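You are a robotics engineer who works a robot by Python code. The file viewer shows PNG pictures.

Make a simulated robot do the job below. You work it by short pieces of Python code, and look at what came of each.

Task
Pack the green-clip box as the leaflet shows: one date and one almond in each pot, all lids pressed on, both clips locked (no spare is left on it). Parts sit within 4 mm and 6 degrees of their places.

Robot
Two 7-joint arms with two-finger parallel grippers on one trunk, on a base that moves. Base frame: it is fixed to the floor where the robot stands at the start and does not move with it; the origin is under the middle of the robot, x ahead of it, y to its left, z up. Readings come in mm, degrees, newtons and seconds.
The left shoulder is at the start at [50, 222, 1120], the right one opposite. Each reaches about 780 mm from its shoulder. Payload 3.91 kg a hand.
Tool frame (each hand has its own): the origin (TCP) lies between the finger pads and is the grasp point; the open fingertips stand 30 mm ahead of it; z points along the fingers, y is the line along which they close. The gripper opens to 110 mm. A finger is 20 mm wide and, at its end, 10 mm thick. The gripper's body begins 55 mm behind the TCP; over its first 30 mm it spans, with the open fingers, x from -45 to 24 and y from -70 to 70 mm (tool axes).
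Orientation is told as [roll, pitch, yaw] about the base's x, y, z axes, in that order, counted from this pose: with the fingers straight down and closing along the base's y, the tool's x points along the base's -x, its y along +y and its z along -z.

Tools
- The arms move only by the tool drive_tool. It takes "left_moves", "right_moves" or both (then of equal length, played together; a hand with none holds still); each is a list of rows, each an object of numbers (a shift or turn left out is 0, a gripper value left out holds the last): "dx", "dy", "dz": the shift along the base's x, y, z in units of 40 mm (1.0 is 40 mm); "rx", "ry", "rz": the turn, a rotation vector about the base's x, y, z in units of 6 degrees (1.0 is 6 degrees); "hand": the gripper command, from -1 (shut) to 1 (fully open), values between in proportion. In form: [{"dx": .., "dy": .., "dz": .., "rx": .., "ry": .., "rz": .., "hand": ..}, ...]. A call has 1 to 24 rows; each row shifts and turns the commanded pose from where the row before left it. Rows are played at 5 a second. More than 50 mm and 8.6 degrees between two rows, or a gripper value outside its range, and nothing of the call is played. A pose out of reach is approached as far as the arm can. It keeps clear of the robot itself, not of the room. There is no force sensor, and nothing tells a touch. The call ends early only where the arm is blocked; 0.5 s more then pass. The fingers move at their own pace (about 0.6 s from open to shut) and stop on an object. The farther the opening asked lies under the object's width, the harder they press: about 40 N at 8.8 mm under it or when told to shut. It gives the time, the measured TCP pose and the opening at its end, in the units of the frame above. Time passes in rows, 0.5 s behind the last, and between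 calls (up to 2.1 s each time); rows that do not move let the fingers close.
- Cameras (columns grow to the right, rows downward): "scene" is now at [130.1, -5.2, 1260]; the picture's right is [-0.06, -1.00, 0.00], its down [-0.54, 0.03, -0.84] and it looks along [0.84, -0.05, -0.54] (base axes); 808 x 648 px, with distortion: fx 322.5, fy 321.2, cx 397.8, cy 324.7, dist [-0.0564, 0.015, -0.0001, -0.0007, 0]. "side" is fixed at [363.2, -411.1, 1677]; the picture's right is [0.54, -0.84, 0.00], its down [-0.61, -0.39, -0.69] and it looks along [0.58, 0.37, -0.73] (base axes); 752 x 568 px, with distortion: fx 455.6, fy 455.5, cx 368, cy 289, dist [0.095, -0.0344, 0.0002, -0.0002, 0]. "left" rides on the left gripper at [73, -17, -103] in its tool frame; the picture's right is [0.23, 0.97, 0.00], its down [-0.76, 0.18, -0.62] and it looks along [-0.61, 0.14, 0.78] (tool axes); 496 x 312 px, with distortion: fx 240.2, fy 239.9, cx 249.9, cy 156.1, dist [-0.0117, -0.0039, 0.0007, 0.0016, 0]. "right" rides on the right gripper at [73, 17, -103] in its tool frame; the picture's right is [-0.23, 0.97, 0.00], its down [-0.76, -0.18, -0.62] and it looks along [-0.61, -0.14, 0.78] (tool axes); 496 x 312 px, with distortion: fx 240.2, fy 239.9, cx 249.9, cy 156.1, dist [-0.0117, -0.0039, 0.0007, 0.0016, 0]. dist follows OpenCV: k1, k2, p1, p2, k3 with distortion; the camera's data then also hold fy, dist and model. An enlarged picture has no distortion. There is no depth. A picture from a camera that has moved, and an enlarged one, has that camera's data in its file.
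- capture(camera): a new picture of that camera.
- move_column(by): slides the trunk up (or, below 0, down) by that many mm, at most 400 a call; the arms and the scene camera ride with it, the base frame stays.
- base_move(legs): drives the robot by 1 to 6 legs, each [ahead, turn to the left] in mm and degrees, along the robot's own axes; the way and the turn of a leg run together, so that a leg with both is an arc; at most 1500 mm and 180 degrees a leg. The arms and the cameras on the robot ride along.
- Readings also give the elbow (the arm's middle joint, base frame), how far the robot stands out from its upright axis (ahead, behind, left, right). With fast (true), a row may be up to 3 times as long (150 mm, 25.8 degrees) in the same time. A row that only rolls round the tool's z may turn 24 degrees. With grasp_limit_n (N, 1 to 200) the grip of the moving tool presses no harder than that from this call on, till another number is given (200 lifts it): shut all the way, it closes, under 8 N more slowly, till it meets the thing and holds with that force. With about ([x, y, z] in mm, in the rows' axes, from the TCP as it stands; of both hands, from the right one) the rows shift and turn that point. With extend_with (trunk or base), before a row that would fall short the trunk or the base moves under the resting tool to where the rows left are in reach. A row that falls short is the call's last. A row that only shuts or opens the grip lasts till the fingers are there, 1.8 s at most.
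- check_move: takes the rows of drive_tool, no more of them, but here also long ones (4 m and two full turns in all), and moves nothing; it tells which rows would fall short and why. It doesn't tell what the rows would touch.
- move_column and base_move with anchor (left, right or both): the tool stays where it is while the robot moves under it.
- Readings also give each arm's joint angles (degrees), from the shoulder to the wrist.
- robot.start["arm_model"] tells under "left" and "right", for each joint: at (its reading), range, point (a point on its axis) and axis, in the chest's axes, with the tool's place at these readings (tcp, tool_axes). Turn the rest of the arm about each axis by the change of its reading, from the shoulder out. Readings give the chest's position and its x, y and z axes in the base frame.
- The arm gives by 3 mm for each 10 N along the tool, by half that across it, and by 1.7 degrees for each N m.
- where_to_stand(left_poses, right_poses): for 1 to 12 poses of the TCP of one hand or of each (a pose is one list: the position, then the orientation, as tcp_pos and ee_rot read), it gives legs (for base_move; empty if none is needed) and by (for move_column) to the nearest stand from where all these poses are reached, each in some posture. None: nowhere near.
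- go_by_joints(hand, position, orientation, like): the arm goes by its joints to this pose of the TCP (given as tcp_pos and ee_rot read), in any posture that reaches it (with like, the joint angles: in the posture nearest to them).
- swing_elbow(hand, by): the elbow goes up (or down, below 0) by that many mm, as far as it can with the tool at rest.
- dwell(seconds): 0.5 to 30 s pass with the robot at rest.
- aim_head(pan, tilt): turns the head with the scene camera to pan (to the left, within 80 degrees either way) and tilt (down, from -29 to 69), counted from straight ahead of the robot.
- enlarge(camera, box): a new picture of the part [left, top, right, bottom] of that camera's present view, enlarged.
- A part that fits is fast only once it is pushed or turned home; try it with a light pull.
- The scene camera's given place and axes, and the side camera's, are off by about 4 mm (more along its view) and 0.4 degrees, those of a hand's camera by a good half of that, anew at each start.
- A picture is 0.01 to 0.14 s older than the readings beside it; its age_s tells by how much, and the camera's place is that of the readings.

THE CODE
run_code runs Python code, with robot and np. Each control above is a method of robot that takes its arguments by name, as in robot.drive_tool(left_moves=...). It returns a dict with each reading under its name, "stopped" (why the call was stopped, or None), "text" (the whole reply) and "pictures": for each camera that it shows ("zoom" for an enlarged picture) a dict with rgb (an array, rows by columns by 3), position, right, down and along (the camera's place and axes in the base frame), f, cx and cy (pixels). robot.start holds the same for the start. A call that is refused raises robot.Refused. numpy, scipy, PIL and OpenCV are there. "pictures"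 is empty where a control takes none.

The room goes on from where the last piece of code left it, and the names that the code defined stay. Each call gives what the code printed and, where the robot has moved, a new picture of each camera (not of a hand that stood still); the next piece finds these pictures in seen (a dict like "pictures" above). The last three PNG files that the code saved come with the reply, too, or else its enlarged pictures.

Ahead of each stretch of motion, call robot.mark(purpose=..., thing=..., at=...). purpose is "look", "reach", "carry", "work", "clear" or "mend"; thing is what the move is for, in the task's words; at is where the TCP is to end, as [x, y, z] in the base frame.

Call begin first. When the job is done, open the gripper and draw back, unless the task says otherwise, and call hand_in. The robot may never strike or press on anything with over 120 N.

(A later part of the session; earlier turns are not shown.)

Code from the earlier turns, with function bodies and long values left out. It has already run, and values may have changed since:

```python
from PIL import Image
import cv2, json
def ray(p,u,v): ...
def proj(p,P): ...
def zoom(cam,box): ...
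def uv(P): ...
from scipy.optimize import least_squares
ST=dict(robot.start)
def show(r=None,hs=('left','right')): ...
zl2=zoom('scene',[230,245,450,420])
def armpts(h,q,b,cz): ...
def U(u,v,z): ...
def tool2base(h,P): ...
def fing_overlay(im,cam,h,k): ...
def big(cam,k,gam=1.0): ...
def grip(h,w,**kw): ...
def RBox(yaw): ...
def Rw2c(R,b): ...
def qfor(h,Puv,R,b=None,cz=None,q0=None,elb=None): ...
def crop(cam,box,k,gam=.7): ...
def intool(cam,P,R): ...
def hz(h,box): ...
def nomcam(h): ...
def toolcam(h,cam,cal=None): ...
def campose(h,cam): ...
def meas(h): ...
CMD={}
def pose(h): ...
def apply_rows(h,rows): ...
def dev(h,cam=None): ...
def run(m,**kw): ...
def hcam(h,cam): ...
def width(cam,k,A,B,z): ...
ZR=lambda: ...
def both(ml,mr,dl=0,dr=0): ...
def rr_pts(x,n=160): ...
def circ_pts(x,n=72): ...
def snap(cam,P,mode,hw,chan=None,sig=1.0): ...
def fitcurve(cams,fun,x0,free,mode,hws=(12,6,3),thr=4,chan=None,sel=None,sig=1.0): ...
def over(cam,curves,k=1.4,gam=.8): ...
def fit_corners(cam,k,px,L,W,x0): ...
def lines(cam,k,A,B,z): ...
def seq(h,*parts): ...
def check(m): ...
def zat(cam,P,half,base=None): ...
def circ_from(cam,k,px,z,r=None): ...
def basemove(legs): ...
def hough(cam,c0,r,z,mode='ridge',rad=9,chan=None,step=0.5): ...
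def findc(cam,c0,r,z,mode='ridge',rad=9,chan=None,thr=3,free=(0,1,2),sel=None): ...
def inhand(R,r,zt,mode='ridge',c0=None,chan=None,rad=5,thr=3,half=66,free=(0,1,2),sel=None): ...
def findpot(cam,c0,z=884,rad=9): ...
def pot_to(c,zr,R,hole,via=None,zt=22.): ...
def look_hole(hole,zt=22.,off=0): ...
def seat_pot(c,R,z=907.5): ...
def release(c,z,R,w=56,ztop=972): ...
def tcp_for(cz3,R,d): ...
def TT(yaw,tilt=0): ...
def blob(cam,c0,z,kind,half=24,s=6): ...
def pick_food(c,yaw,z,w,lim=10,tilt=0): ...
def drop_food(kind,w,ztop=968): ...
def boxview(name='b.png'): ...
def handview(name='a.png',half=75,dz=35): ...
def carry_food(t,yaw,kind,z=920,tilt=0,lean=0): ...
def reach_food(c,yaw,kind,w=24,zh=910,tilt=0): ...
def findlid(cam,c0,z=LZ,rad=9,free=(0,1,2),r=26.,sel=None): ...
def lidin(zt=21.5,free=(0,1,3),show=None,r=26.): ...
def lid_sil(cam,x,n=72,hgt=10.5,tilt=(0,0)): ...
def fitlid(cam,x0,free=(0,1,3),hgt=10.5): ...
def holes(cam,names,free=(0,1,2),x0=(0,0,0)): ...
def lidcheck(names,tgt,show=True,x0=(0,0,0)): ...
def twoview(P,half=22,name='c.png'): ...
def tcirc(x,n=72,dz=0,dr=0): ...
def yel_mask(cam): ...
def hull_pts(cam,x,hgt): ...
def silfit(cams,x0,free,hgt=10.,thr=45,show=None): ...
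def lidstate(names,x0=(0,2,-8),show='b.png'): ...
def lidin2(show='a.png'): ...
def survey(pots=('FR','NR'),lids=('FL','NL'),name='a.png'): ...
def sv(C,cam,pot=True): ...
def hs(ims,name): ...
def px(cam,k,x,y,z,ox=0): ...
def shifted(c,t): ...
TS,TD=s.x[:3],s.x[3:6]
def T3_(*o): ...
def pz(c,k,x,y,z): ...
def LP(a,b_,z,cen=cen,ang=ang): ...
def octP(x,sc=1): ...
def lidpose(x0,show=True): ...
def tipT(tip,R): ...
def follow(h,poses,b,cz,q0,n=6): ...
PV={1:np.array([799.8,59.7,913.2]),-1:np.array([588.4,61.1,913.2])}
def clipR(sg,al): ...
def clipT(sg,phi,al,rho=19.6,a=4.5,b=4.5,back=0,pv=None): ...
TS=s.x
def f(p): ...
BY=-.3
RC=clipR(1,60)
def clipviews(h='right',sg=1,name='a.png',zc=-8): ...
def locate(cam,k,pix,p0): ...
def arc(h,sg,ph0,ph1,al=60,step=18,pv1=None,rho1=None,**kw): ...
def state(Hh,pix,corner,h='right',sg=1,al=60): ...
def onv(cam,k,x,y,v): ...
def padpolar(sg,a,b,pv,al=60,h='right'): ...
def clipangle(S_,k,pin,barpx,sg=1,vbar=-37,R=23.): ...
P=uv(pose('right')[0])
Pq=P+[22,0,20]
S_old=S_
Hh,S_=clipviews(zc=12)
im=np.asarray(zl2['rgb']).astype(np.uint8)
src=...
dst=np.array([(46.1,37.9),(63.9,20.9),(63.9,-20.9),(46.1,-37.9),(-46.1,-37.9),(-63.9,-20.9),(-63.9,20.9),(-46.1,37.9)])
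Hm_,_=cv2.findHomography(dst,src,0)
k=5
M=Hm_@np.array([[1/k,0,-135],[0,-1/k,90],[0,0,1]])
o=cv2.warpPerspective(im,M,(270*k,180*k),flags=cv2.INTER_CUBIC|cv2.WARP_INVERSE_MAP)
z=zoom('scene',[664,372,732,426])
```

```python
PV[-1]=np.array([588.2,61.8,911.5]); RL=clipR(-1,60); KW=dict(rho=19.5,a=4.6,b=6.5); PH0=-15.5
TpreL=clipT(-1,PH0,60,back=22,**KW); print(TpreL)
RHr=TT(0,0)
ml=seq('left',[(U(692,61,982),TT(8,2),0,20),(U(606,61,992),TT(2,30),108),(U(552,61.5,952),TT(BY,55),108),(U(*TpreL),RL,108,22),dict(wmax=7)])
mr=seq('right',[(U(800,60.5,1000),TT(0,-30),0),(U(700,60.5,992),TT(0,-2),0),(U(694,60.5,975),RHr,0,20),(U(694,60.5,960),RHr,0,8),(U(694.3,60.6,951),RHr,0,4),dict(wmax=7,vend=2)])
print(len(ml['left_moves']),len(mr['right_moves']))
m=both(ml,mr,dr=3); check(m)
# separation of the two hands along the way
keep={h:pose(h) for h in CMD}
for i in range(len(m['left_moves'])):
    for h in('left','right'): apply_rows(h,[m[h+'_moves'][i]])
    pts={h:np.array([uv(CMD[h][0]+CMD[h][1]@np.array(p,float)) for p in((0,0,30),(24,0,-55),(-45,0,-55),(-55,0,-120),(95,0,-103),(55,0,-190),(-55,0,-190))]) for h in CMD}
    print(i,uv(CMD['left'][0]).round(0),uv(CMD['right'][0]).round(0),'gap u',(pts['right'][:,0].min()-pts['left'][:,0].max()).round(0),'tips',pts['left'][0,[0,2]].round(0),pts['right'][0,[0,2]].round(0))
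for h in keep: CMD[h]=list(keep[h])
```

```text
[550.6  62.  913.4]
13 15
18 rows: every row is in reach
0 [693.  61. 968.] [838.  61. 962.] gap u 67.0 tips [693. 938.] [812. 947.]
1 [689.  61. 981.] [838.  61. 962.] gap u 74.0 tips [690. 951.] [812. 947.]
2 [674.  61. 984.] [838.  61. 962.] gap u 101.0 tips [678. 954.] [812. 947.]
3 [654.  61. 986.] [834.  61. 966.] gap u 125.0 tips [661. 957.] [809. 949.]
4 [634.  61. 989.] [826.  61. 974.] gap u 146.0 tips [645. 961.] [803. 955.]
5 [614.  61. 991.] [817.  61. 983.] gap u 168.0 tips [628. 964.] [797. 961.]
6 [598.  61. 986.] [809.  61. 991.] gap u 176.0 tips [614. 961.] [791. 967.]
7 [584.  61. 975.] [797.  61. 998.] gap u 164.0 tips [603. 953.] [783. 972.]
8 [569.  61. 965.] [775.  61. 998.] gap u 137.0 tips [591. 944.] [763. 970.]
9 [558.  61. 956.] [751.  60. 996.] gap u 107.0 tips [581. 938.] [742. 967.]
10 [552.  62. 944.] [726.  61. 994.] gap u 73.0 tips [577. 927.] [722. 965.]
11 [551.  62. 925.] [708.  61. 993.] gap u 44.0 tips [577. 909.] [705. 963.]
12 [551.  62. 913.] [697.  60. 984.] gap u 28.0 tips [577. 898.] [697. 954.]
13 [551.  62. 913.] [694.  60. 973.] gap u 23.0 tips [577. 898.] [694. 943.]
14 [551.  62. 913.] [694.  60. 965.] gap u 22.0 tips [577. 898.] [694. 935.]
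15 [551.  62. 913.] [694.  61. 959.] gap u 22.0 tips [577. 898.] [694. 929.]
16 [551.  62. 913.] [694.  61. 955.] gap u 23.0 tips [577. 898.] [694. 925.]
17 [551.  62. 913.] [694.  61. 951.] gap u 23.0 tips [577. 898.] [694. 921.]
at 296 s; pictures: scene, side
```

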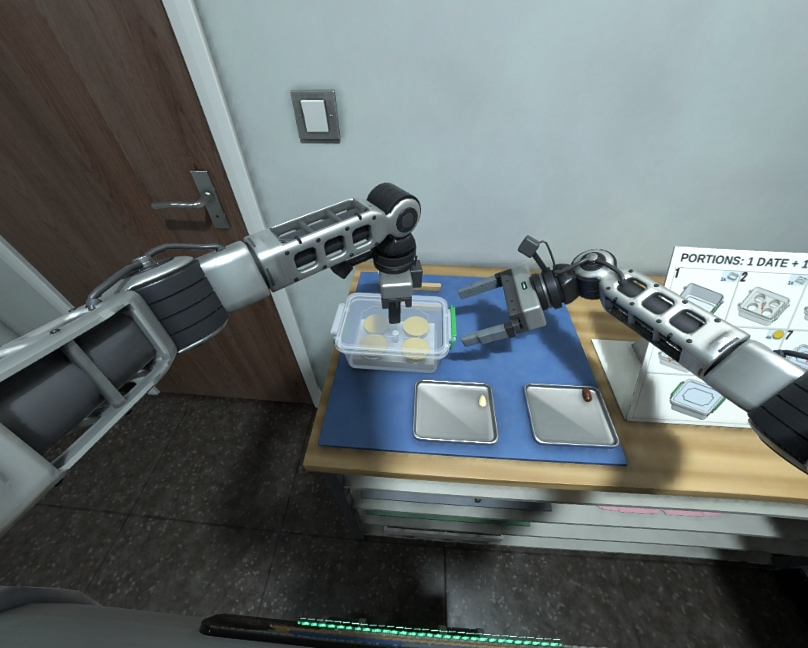

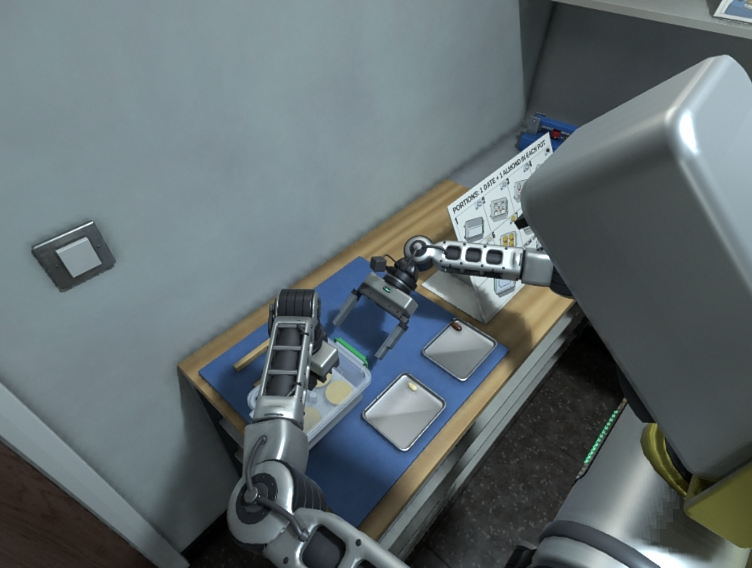

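```python
robot.mark(purpose='reach',thing='left clip',at=U(*TpreL).tolist())
ml=seq('left',[(U(692,61,986),TT(8,2),0,22),(U(602,61,998),TT(2,30),108),(U(548,61.5,958),TT(BY,55),108),(U(*TpreL),RL,108,22),dict(wmax=7)])
mr=seq('right',[(U(825,60.5,992),TT(0,-44),None),(U(775,60.5,1002),TT(0,-24),0),(U(700,60.5,992),TT(0,-2),0),(U(694,60.5,975),RHr,0,20),(U(694,60.5,960),RHr,0,8),(U(694.3,60.6,951),RHr,0,4),dict(wmax=7,vend=2)])
m=both(ml,mr,dr=2); check(m); r=run(m)
Hl_=zat('left',U(590,61,903),85); Image.fromarray(big(Hl_,2.7,.8)).save('a.png')
Sl_=shifted(zat('scene',U(582,60,910),30),TS); Image.fromarray(big(Sl_,1.7,.8)).save('b.png')
Dl_=shifted(zat('side',U(582,60,910),28),TD); Image.fromarray(big(Dl_,1.7,.8)).save('c.png')
```

```text
17 rows: every row is in reach
t 299.6 chest 1240.7 base [642.8, -598.9, 80.1]
  left cmd [550.6  62.  913.4] dev [ 0.9 -1.2  1.3] [-0.3  0.3  0.1] w 107.9 q [47.4, 29.7, -41.8, 46.7, 109.2, -82.1, -96.2] elb [ 383.9 -220.8 1071.9]
  right cmd [694.3  60.6 951. ] dev [ 2.4 -0.7  6.6] [-0.1 -0.1 -0.5] w 63.6 q [80.3, -6.4, -92.7, 44.5, -95.7, 82.1, -37.3] elb [ 908.2 -129.6 1186.9]
at 303 s; pictures: scene, right, left, side, a.png, b.png, c.png
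```

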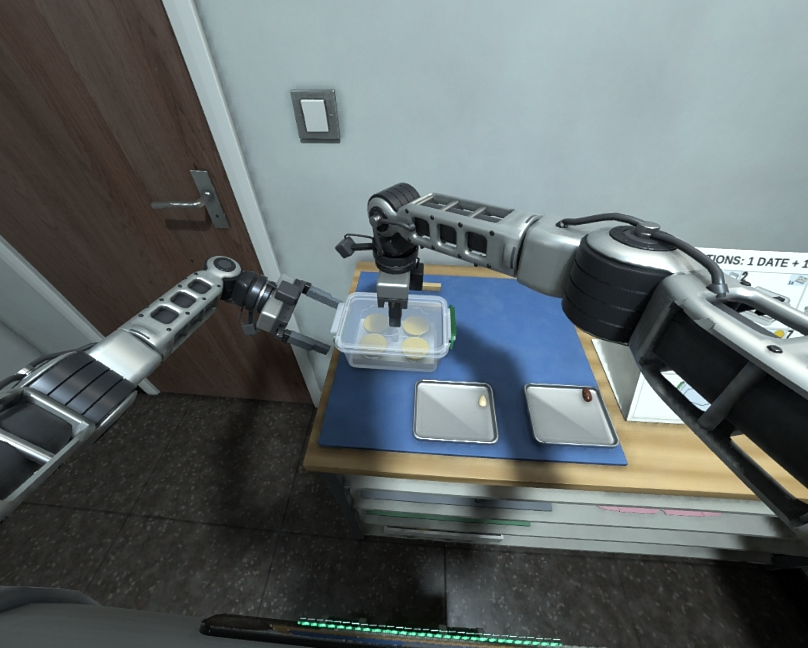

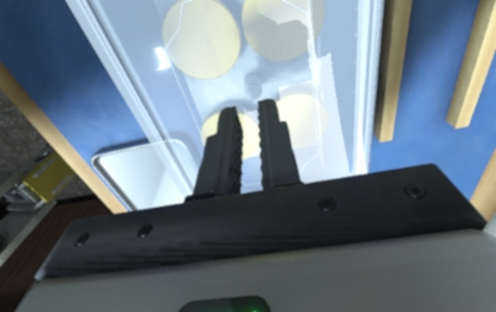

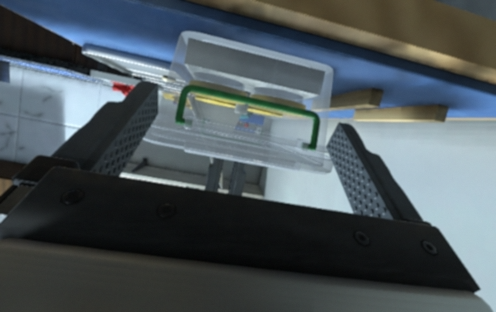

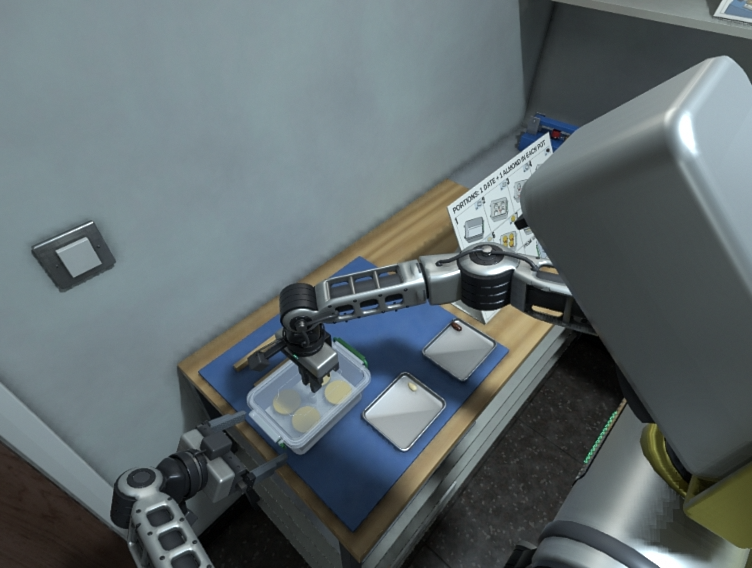

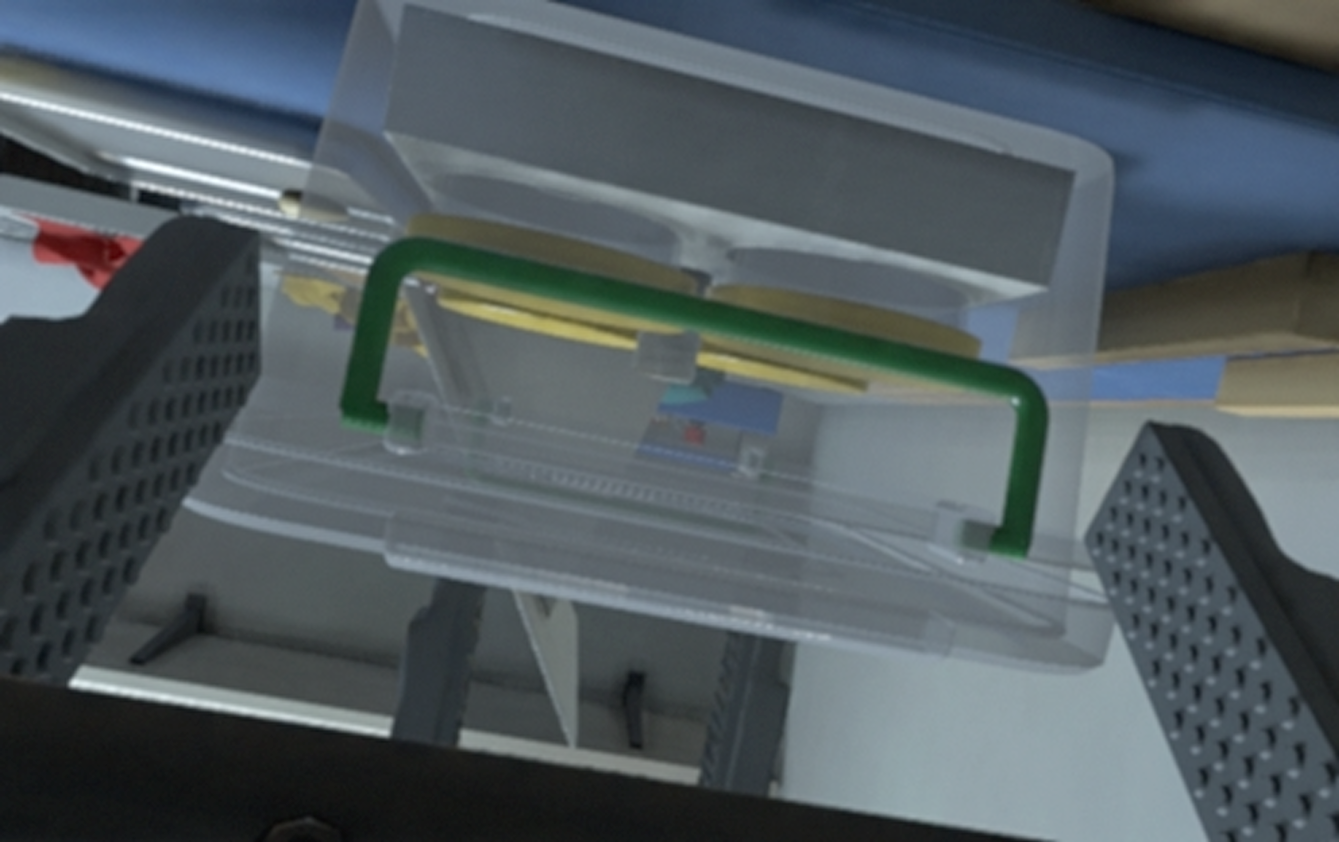

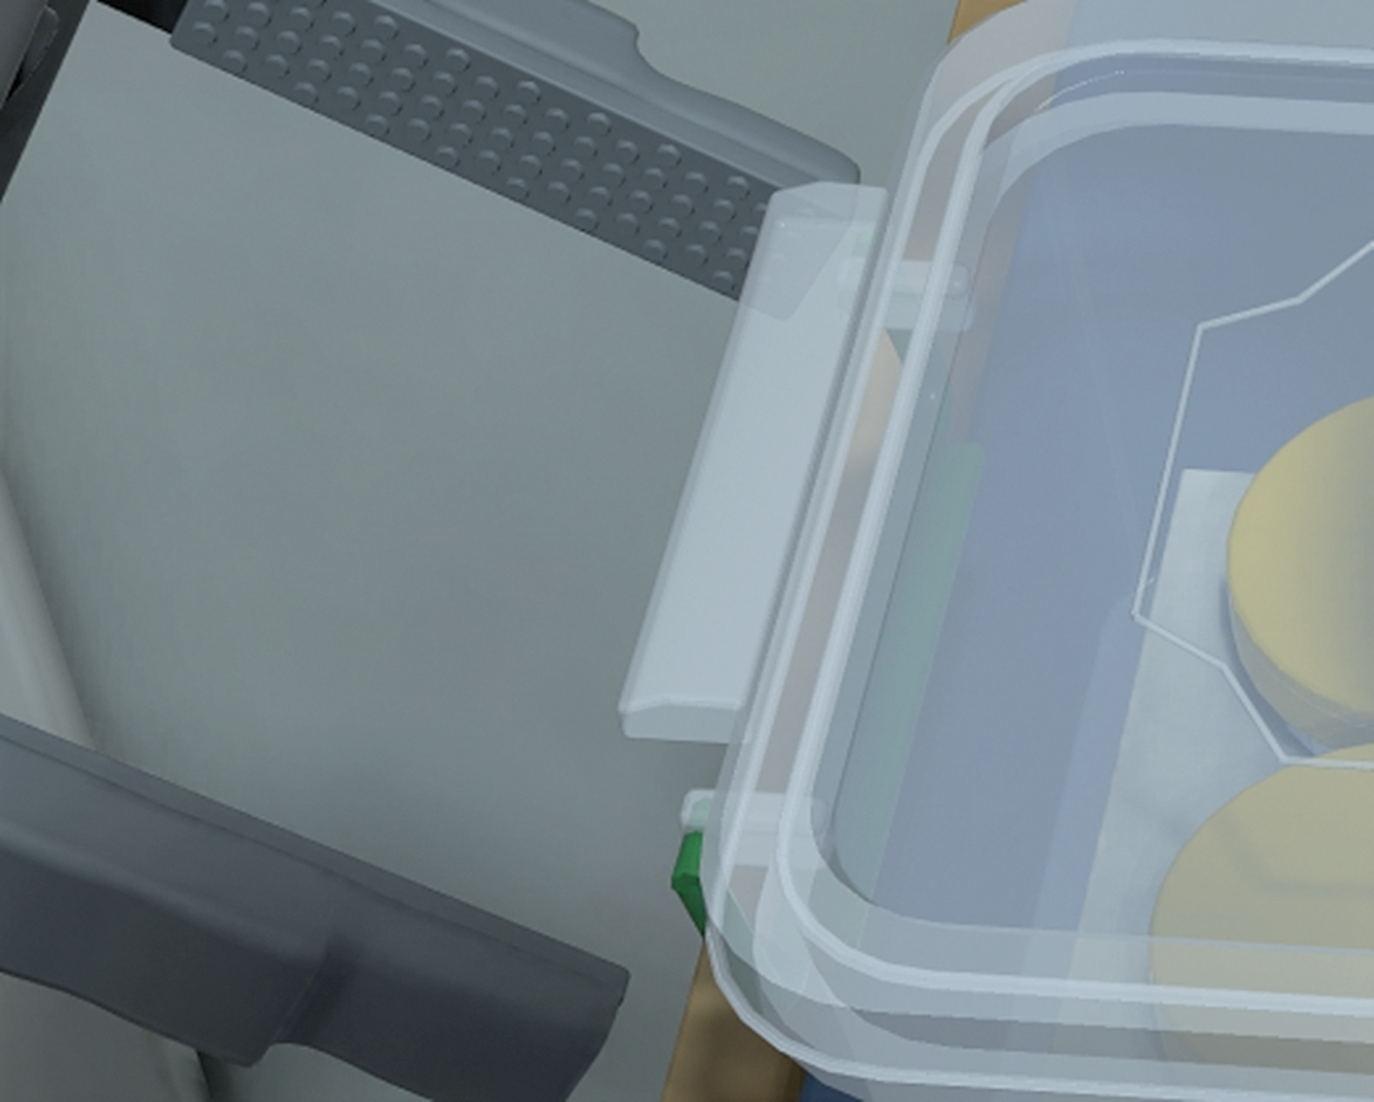

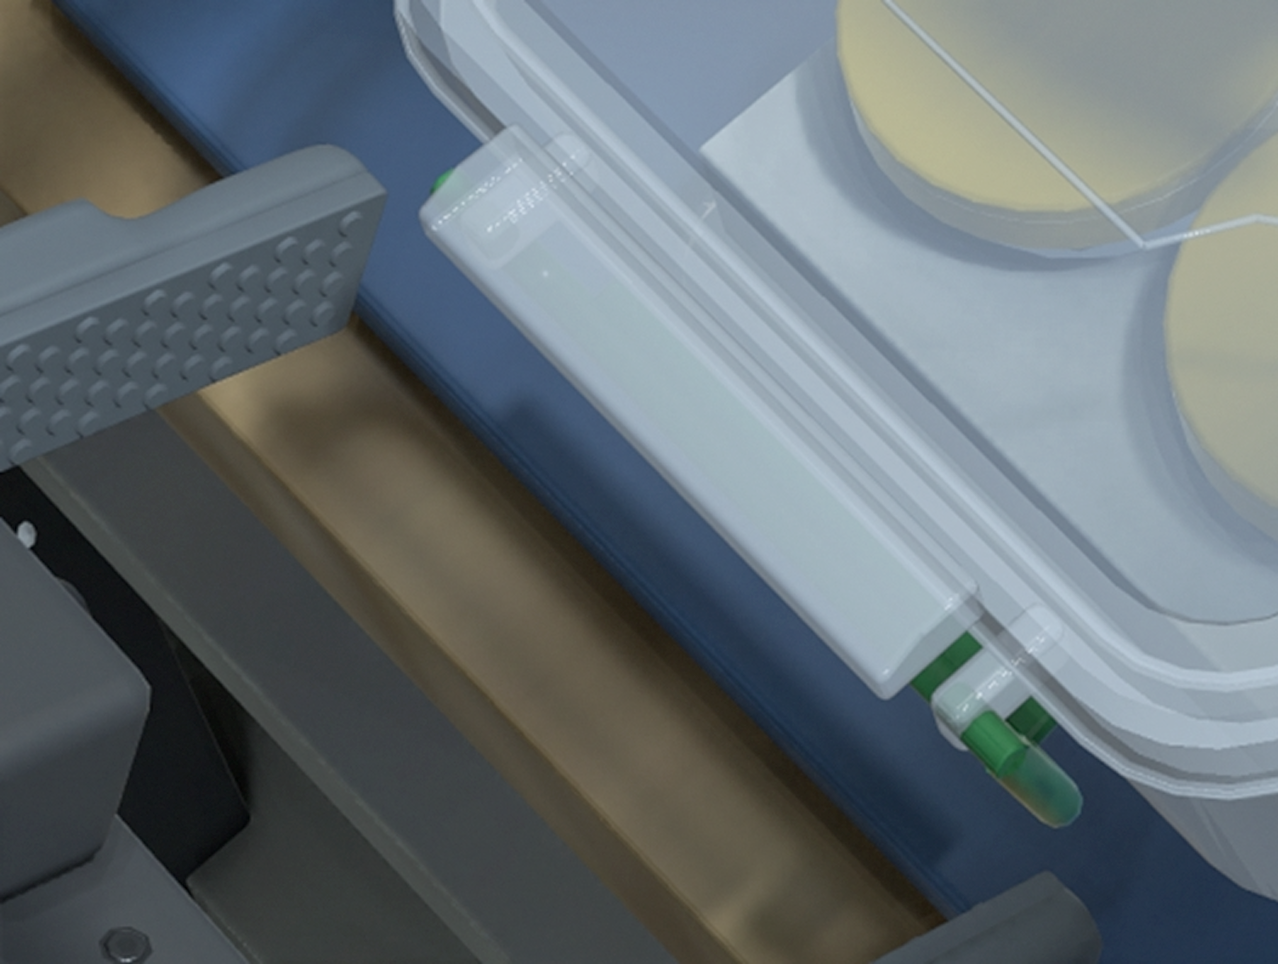

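```python
def bundleL(VV,ob,p0):
    Pc,Rc=pose('left'); w=ST['left_grip_width']/2+.75
    fing={'fFup':uv(Pc+Rc@[-9.5,w,29.7]),'fFlo':uv(Pc+Rc@[9.5,w,29.7]),'fNup':uv(Pc+Rc@[-9.5,-w,29.7]),'fNlo':uv(Pc+Rc@[9.5,-w,29.7])}
    ks=list(VV)
    def pts(p):
        e=np.array([-np.sin(np.radians(p[3])),np.cos(np.radians(p[3])),0]); return dict(fing,pinN=p[:3]-47*e,pinF=p[:3]+47*e)
    def f(p):
        Q=pts(p); e=[]
        for n,o in ob.items():
            for k,x,y in o:
                c,kk=VV[k]; c=shifted(c,p[4+3*ks.index(k):][:3]); s=np.linalg.norm(U(*Q[n])-c['position'])/c['f']; e+=list((proj(c,U(*Q[n]))[0]-((np.array([x,y])+.5)/kk-.5))*s)
        return np.r_[e,.08*p[4:]]
    s=least_squares(f,np.r_[p0,-.3,np.zeros(3*len(ks))]); print('pivot',s.x[:4].round(1),'shifts',dict(zip(ks,s.x[4:].reshape(-1,3).round(1).tolist())),'rms',np.sqrt((s.fun**2).mean()).round(2)); return s.x
x=bundleL({'h':(Hl_,2.7),'s':(Sl_,1.7),'d':(Dl_,1.7)},{'pinN':[('h',343,413),('s',686,880),('d',1007,759)],'pinF':[('h',1028,545)],
 'fNlo':[('h',261,232)],'fNup':[('h',261,372),('s',627,975),('d',1047,875)],'fFlo':[('h',1152,424),('s',785,321),('d',350,322)],'fFup':[('h',1087,543),('s',858,212),('d',385,193)]},PV[-1])
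Hs=shifted(Hl_,x[4:7]); o,d=ray(Hs,(715+.5)/2.7-.5,(317+.5)/2.7-.5); o=uv(o)-x[:3]; d=uv(d); print('bar',o+d*(5.8-o[0])/d[0])
```

```text
pivot [586.5  64.3 909.5  -2.1] shifts {'h': [4.6, -1.1, 0.0], 's': [-2.9, 2.0, -4.2], 'd': [-4.0, -2.4, 3.5]} rms 0.33
bar [  5.8  -2.4 -22.2]
at 303 s; pictures: none, as the robot has not moved
```

```python
print(PV, KW, PH0)
print(CMD)
show()
```

```text
{1: array([798.,  61., 910.]), -1: array([588.2,  61.8, 911.5])} {'rho': 19.5, 'a': 4.6, 'b': 6.5} -15.5
{'right': [array([693.7, -66.9, 951. ]), array([[-1. ,  0.2,  0. ],
       [ 0.2,  1. , -0. ],
       [-0. ,  0. , -1. ]])], 'left': [array([552.7, -39.4, 913.4]), array([[-0.5,  0.2,  0.9],
       [ 0.1,  1. , -0.2],
       [-0.9,  0. , -0.5]])]}
t 299.6 stopped None base [642.8, -598.9, 80.1] chest z 1240.7
  left [553.4, -40.7, 914.7] uv [551.6  60.8] [-0.6, -59.7, -10.2] w 107.9 q [47.4, 29.7, -41.8, 46.7, 109.2, -82.1, -96.2] elb [ 383.9 -220.8 1071.9]
  right [695.9, -68.1, 957.6] uv [696.7  59.9] [-0.1, -0.1, -11.0] w 63.6 q [80.3, -6.4, -92.7, 44.5, -95.7, 82.1, -37.3] elb [ 908.2 -129.6 1186.9]
at 303 s; pictures: none, as the robot has not moved
```

```python
PV[-1]=np.array([586.8,63.8,909.7])
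Hh,S_=clipviews('left',-1,zc=-8)
c=robot.capture(camera='scene'); print(c['text'][:1200])
Image.fromarray(big(shifted(zat('scene',U(694,61,930),170),TS),1.3,.8)).save('c.png')
print(clipT(-1,PH0,60,back=10,**KW),clipT(-1,PH0,60,**KW))
```

```text
taken
[559.6  63.9 905.6] [568.3  63.9 900.6]
at 304 s; pictures: a.png, b.png, c.png
```

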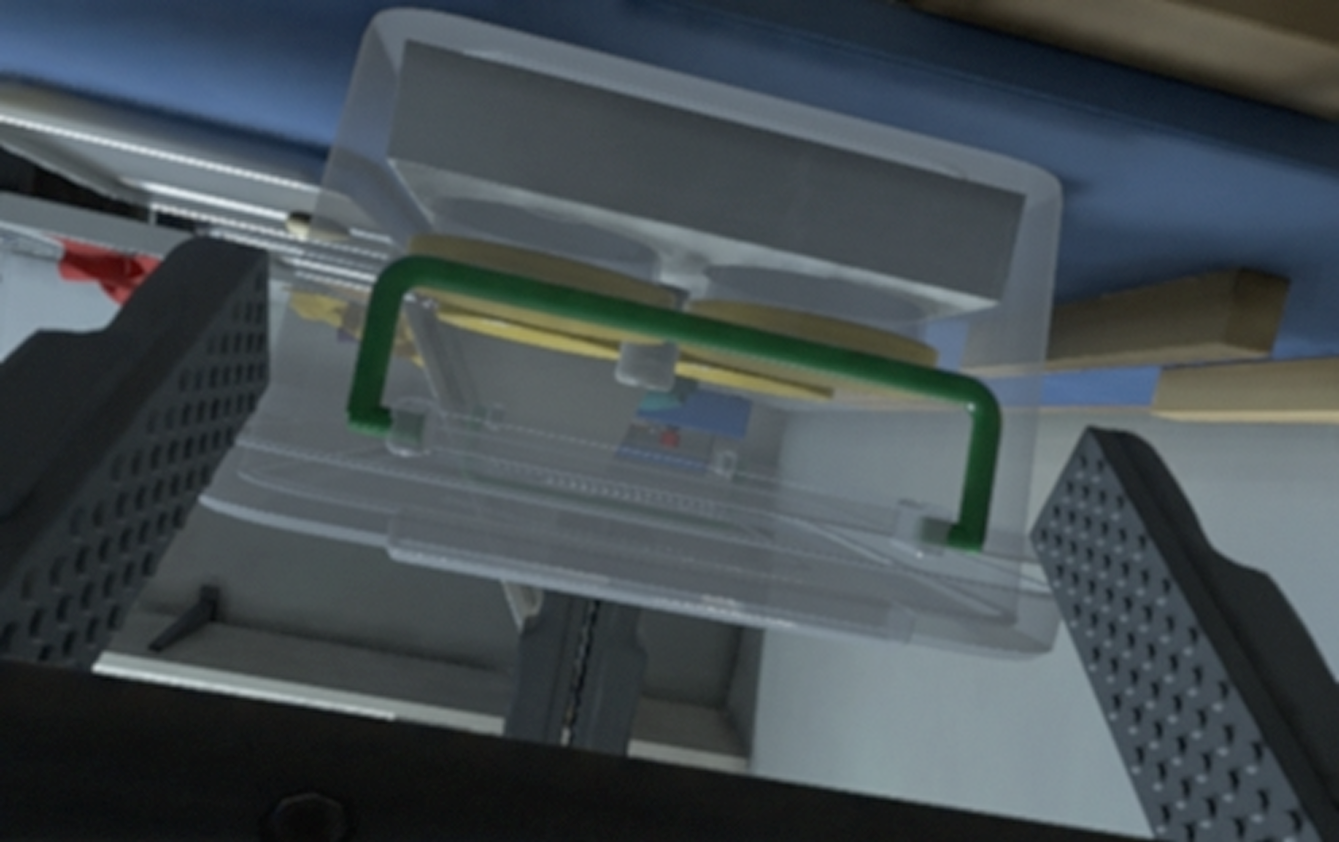

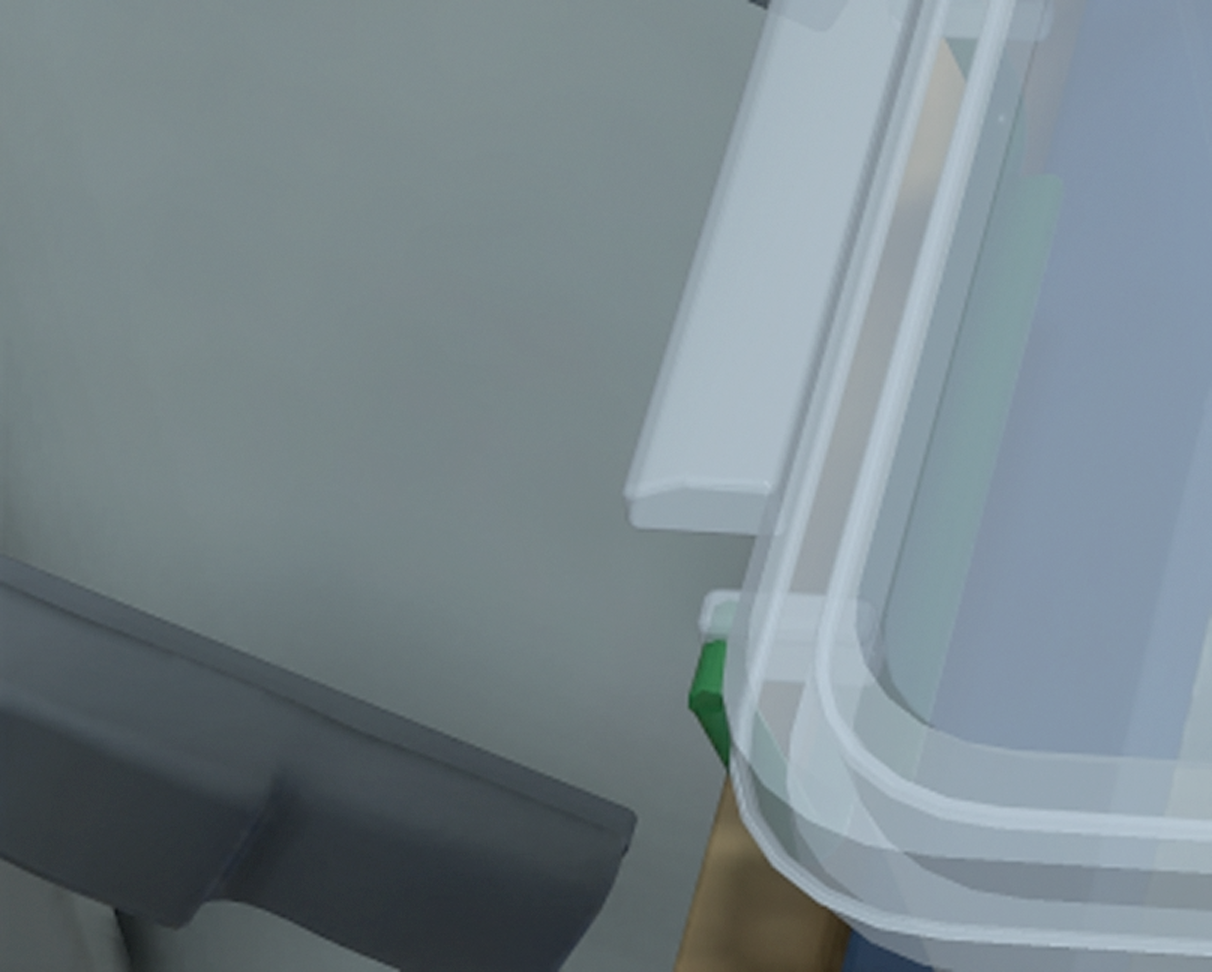

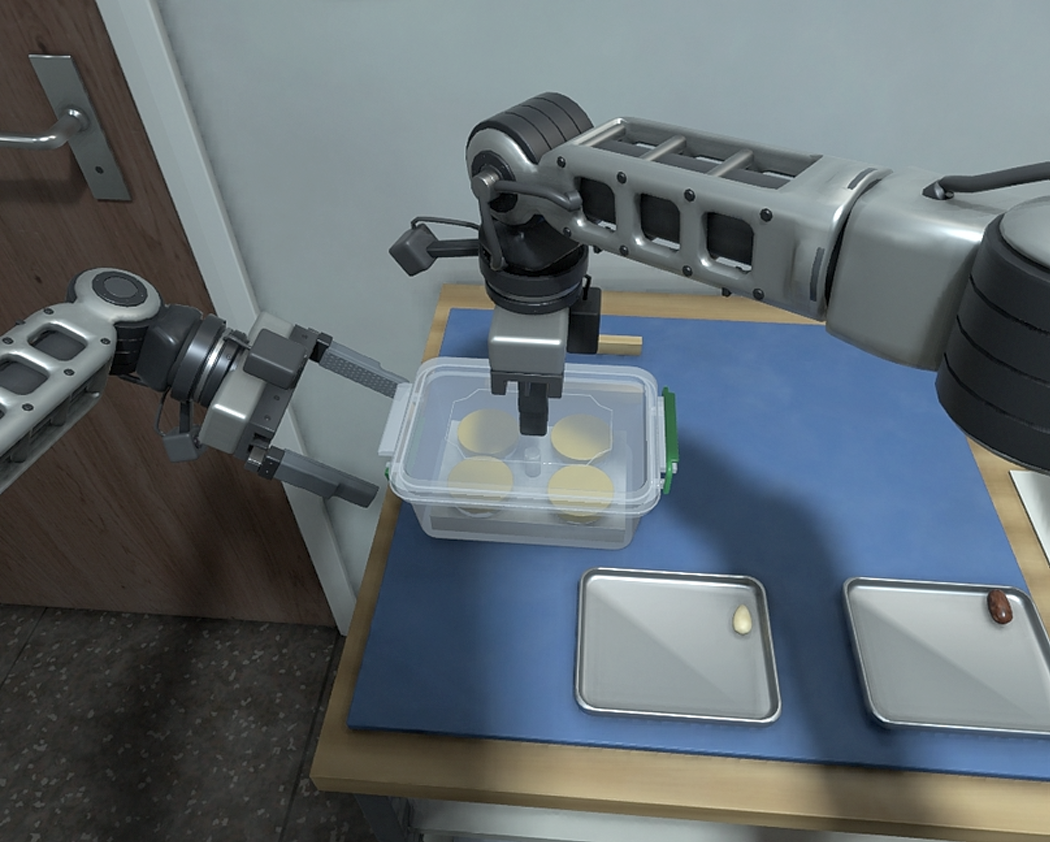

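```python
RL=clipR(-1,60)
g=clipT(-1,PH0,60,**KW)
robot.mark(purpose='reach',thing='left clip',at=[float(x) for x in U(*g)])
m=seq('left',[(U(*clipT(-1,PH0,60,back=10,**KW)),RL,106),(U(*g),RL,104,25)])
print(len(m['left_moves'])); print(np.array([[r.get(k,0) for k in('dx','dy','dz','rx','ry','rz','hand')] for r in m['left_moves']]).round(2)*40)
run(m)
Hh,S_=clipviews('left',-1,zc=-8)
p=PV[-1]; D_=shifted(zat('side',U(p[0],p[1]-10,p[2]),32),TD); Image.fromarray(big(D_,1.5,.8)).save('c.png')
```

```text
2
[[10.  -0.  -8.4 -0.  -0.  -0.  35.6]
 [ 7.6 -1.2 -4.4  0.   0.   0.  35.6]]
t 304.5 chest 1240.6 base [642.8, -598.9, 80.1]
  left cmd [568.3  63.9 900.6] dev [ 0.9 -0.1  0.8] [-0.2  0.1  0.1] w 104.0 q [47.6, 26.5, -42.2, 43.3, 108.3, -80.7, -97.9] elb [ 401.4 -212.3 1069.5]
at 304 s; pictures: scene, right, left, side, a.png, b.png, c.png
```

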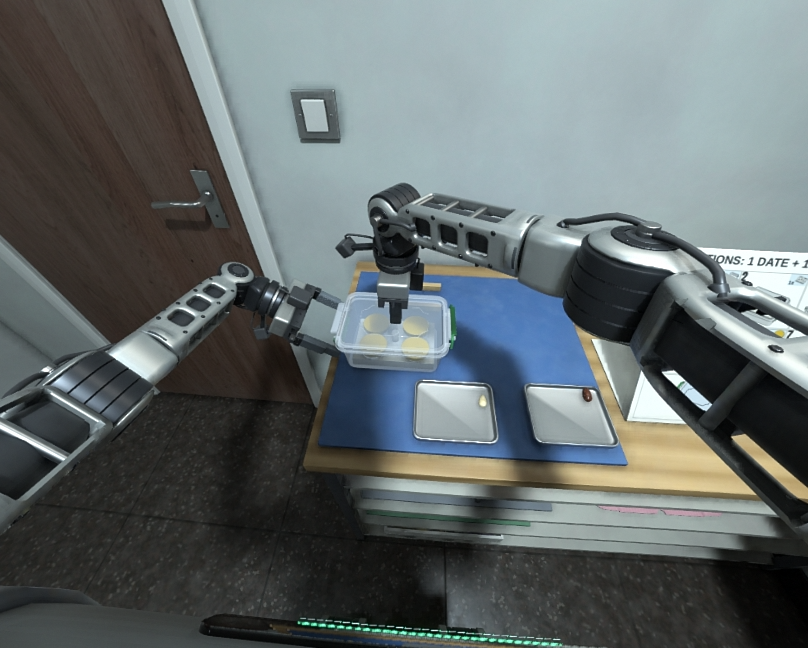

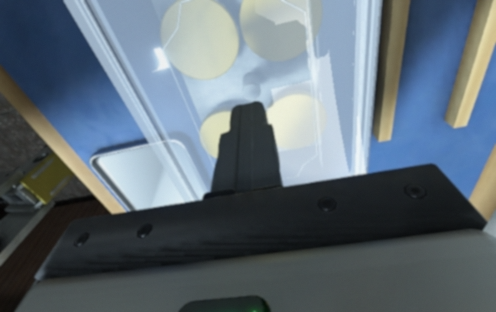

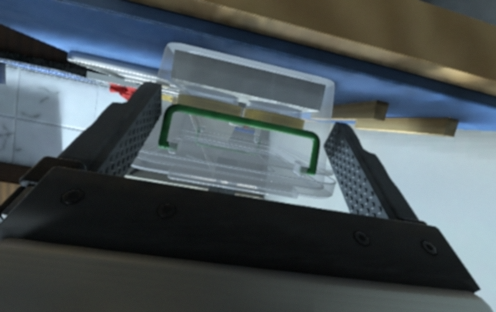

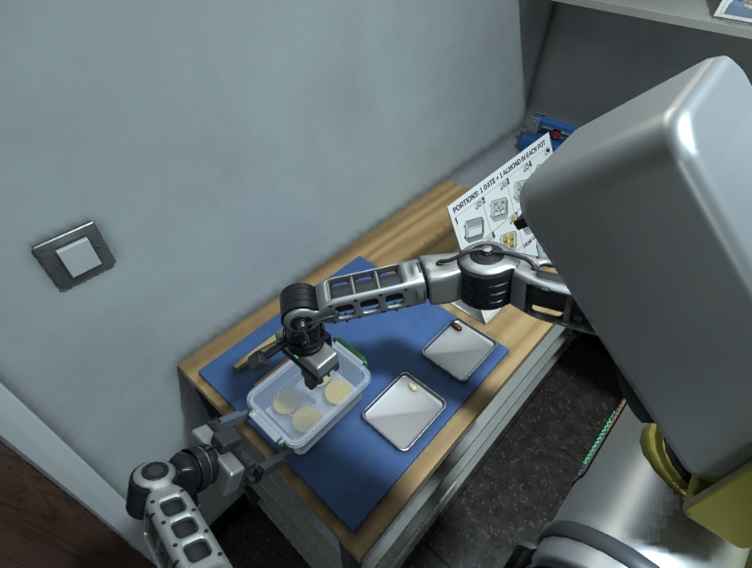

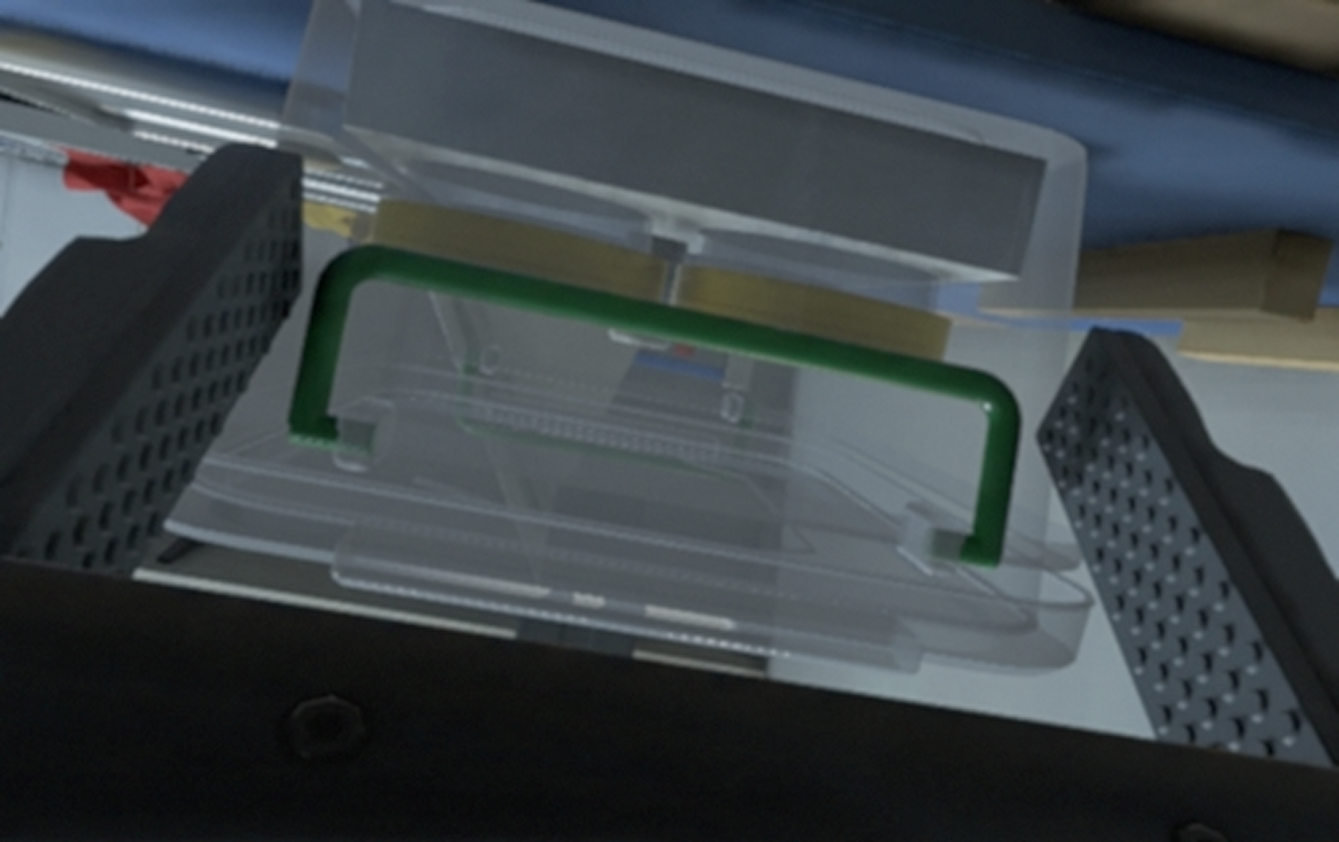

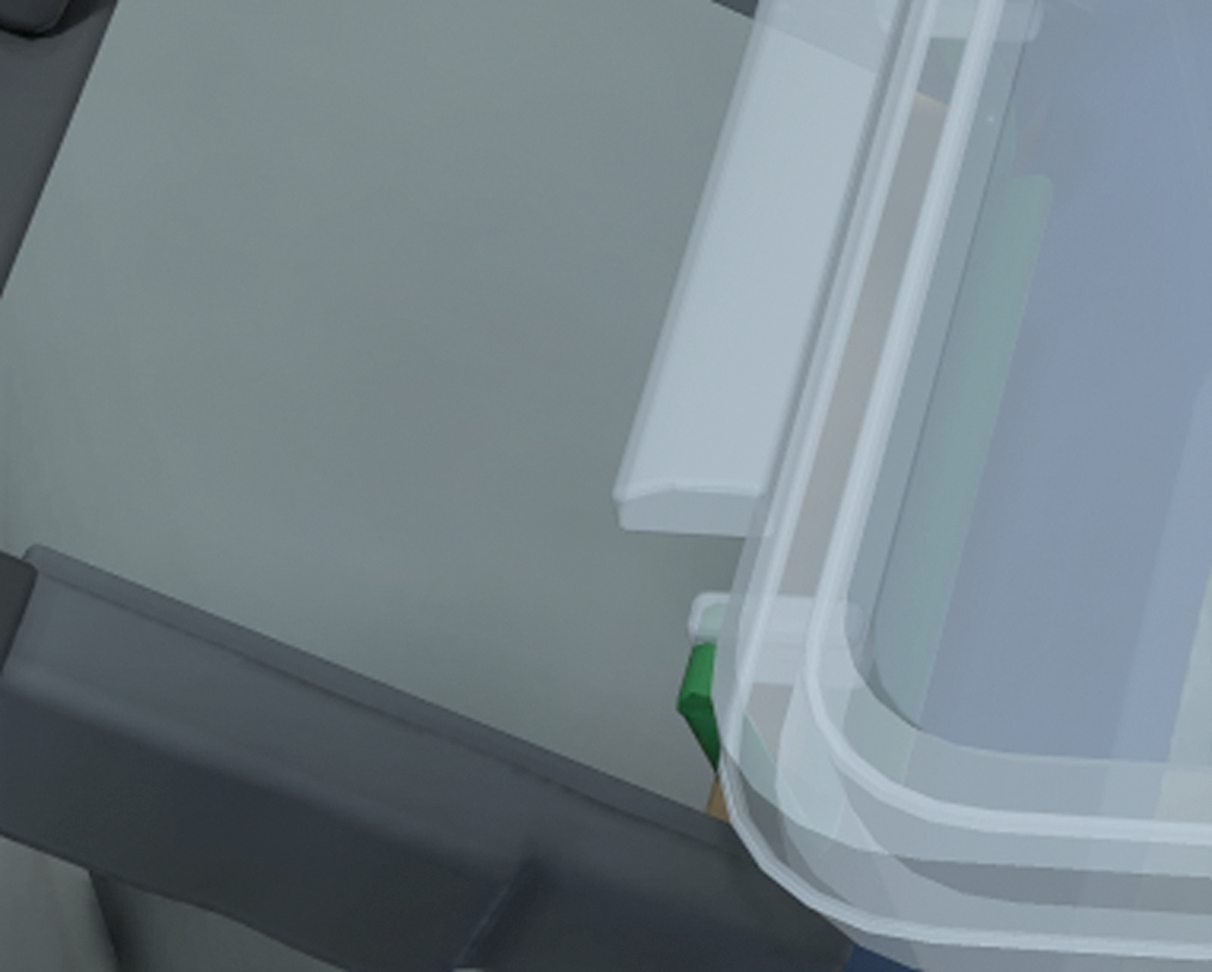

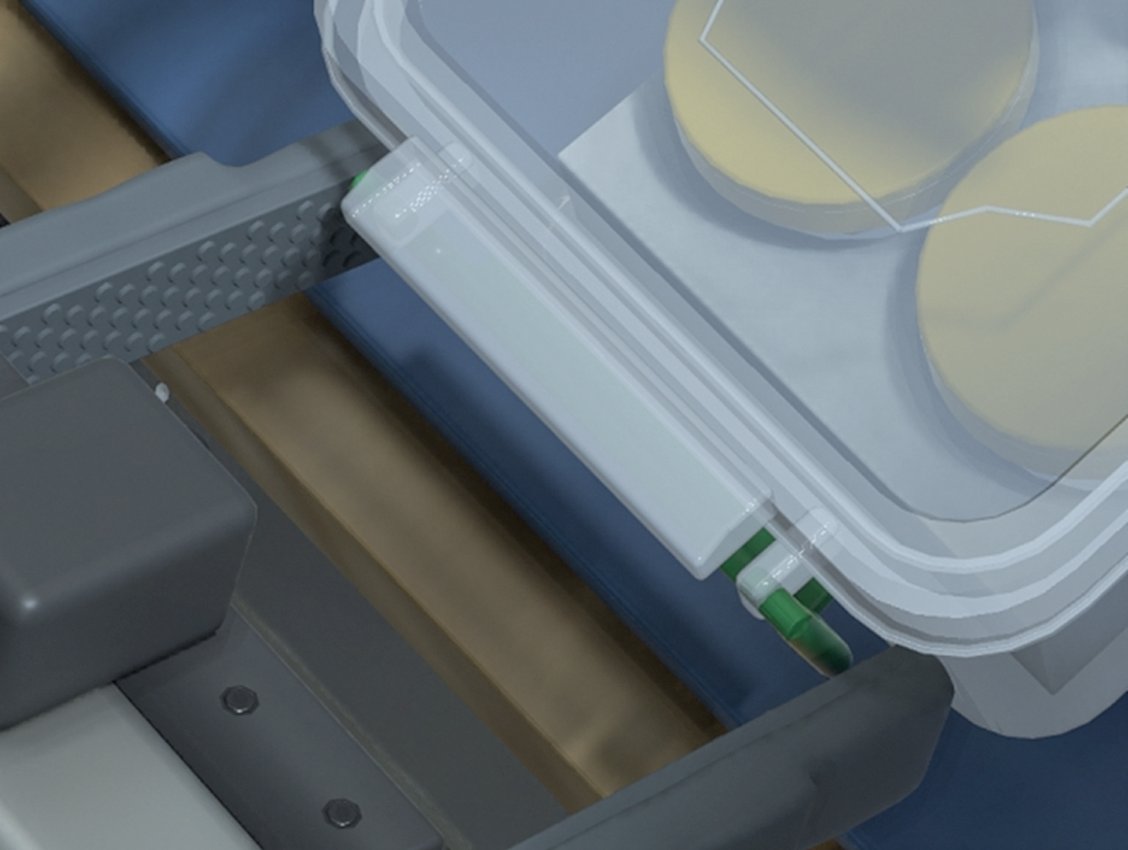

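```python
VV={'h':(Hh,2.7),'s':(S_,1.5),'d':(D_,1.5)}
ob={'fNlo':[('h',301,154)],'fNup':[('h',301,289)],'fFlo':[('h',1092,329)],'fFup':[('h',1038,437)],
    'pinN':[('h',290,423),('s',692,708),('d',796,628)],'pinF':[('h',1001,551)]}
sol=bundleL(VV,ob,PV[-1])
cH=shifted(Hh,sol[4:7]); 
# overlay of the bail model for several angles
def bail(pv,ph,sg=-1,R=23,yaw=-.3):
    e=np.array([-np.sin(np.radians(yaw)),np.cos(np.radians(yaw)),0]); er=sg*np.array([np.cos(np.radians(yaw)),np.sin(np.radians(yaw)),0]); F=np.radians(ph); r=np.sin(F)*er-np.cos(F)*np.array([0,0,1.])
    return np.array([pv-45*e,pv-45*e+R*r,pv+45*e+R*r,pv+45*e])
im=big(Hh,2.7,.8).copy()
for ph,col in((-15,(255,0,0)),(0,(255,255,0))):
    q=np.array([proj(cH,U(*x))[0] for x in bail(sol[:3],ph,yaw=sol[3])]); q=(q+.5)*2.7-.5; print(ph,q.round())
    cv2.polylines(im,[q.round().astype(np.int32)],False,col,1)
Image.fromarray(im).save('a.png')
for a,b in((4.6,6.5),(5,8.5)): print(padpolar(-1,a,b,sol[:3],h='left'))
# gaps finger - leg in the tool's y
Pc,Rc=pose('left'); print('tool coords of bail',np.array([Rc.T@(U(*x)-Pc) for x in bail(sol[:3],-15,yaw=sol[3])]).round(1))
```

```text
pivot [585.3  62.4 909.7  -0.1] shifts {'h': [4.2, -0.9, 0.1], 's': [-1.5, -2.0, -1.2], 'd': [-2.6, -2.2, -1.6]} rms 0.16
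-15 [[ 307.  426.]
 [ 345.  249.]
 [1008.  385.]
 [ 987.  549.]]
0 [[ 307.  426.]
 [ 335.  240.]
 [1027.  382.]
 [ 987.  549.]]
(np.float64(19.980550812630728), np.float64(340.4752619361815))
(np.float64(21.04999620665249), np.float64(345.32880682798634))
tool coords of bail [[-16.5 -46.4  10.3]
 [ -0.3 -46.4  26.6]
 [ -0.1  43.6  26.4]
 [-16.4  43.6  10.1]]
at 304 s; pictures: a.png
```

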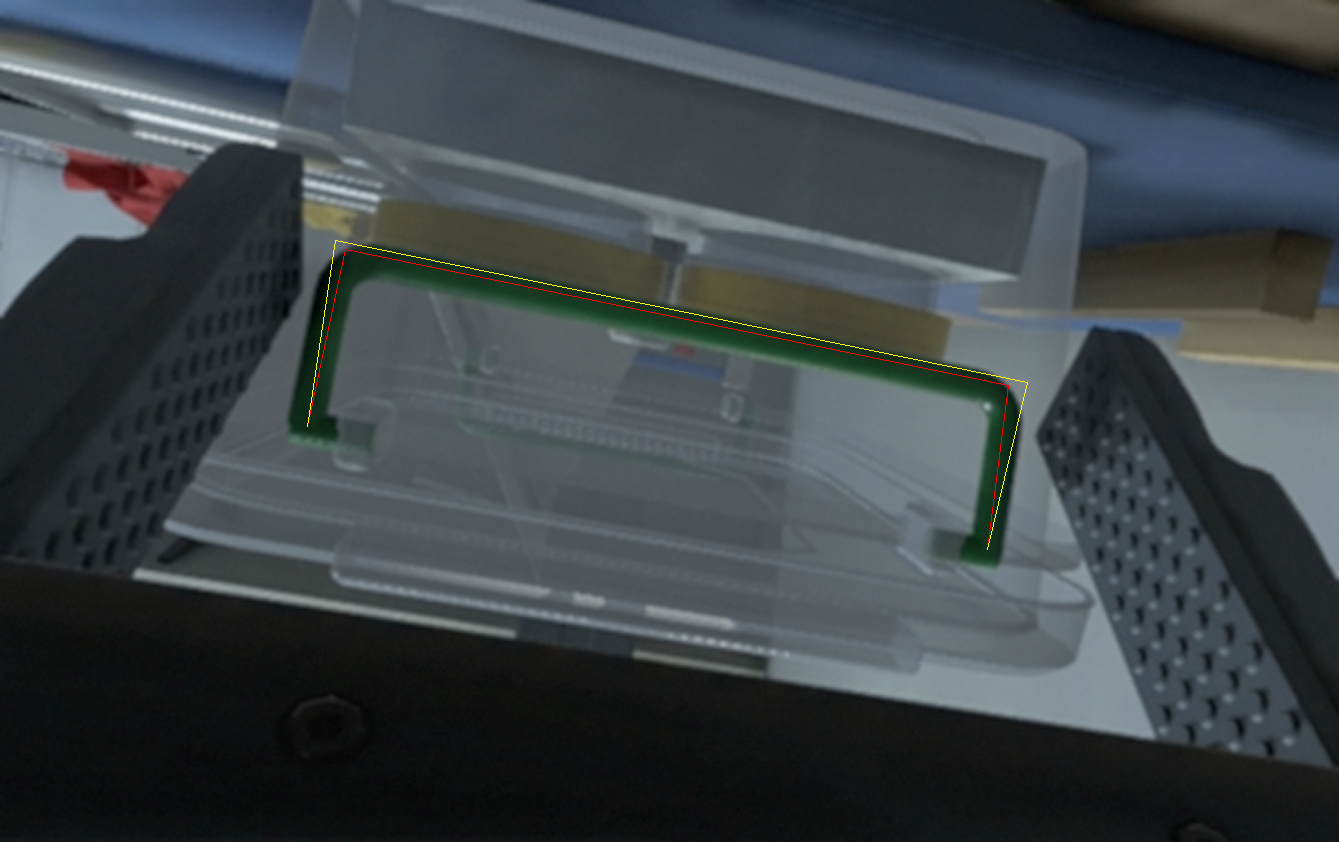

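```python
PV[-1]=np.array([585.4,62.5,909.7]); KW=dict(rho=20.4,a=5,b=8.5); PH0=-15.5
g=clipT(-1,PH0,60,**KW); print(g, uv(pose('left')[0]))
m=seq('left',[(U(*g),RL,100)],('hand',0))
print(np.array([[r.get(k,0) for k in('dx','dy','dz','rx','ry','rz','hand')] for r in m['left_moves']]).round(2)*40)
run(m,grasp_limit_n=6)
Hh,S_=clipviews('left',-1,zc=-8)
p=PV[-1]; D_=shifted(zat('side',U(p[0],p[1]-10,p[2]),32),TD); Image.fromarray(big(D_,1.5,.8)).save('c.png')
```

```text
[568.5  62.6 901.2] [568.3  63.9 900.6]
[[ -0.   -1.2   0.8   0.    0.    0.   32.8]
 [  0.    0.    0.    0.    0.    0.  -40. ]]
t 306.0 chest 1240.5 base [642.8, -598.9, 80.1]
  left cmd [568.5  62.6 901.2] dev [ 1.  -0.3  0.6] [-0.1  0.1  0.1] w 94.7 q [46.9, 27.2, -42.0, 45.3, 108.1, -80.2, -97.0] elb [ 396.7 -215.1 1067.5]
at 306 s; pictures: scene, left, side, a.png, b.png, c.png
```

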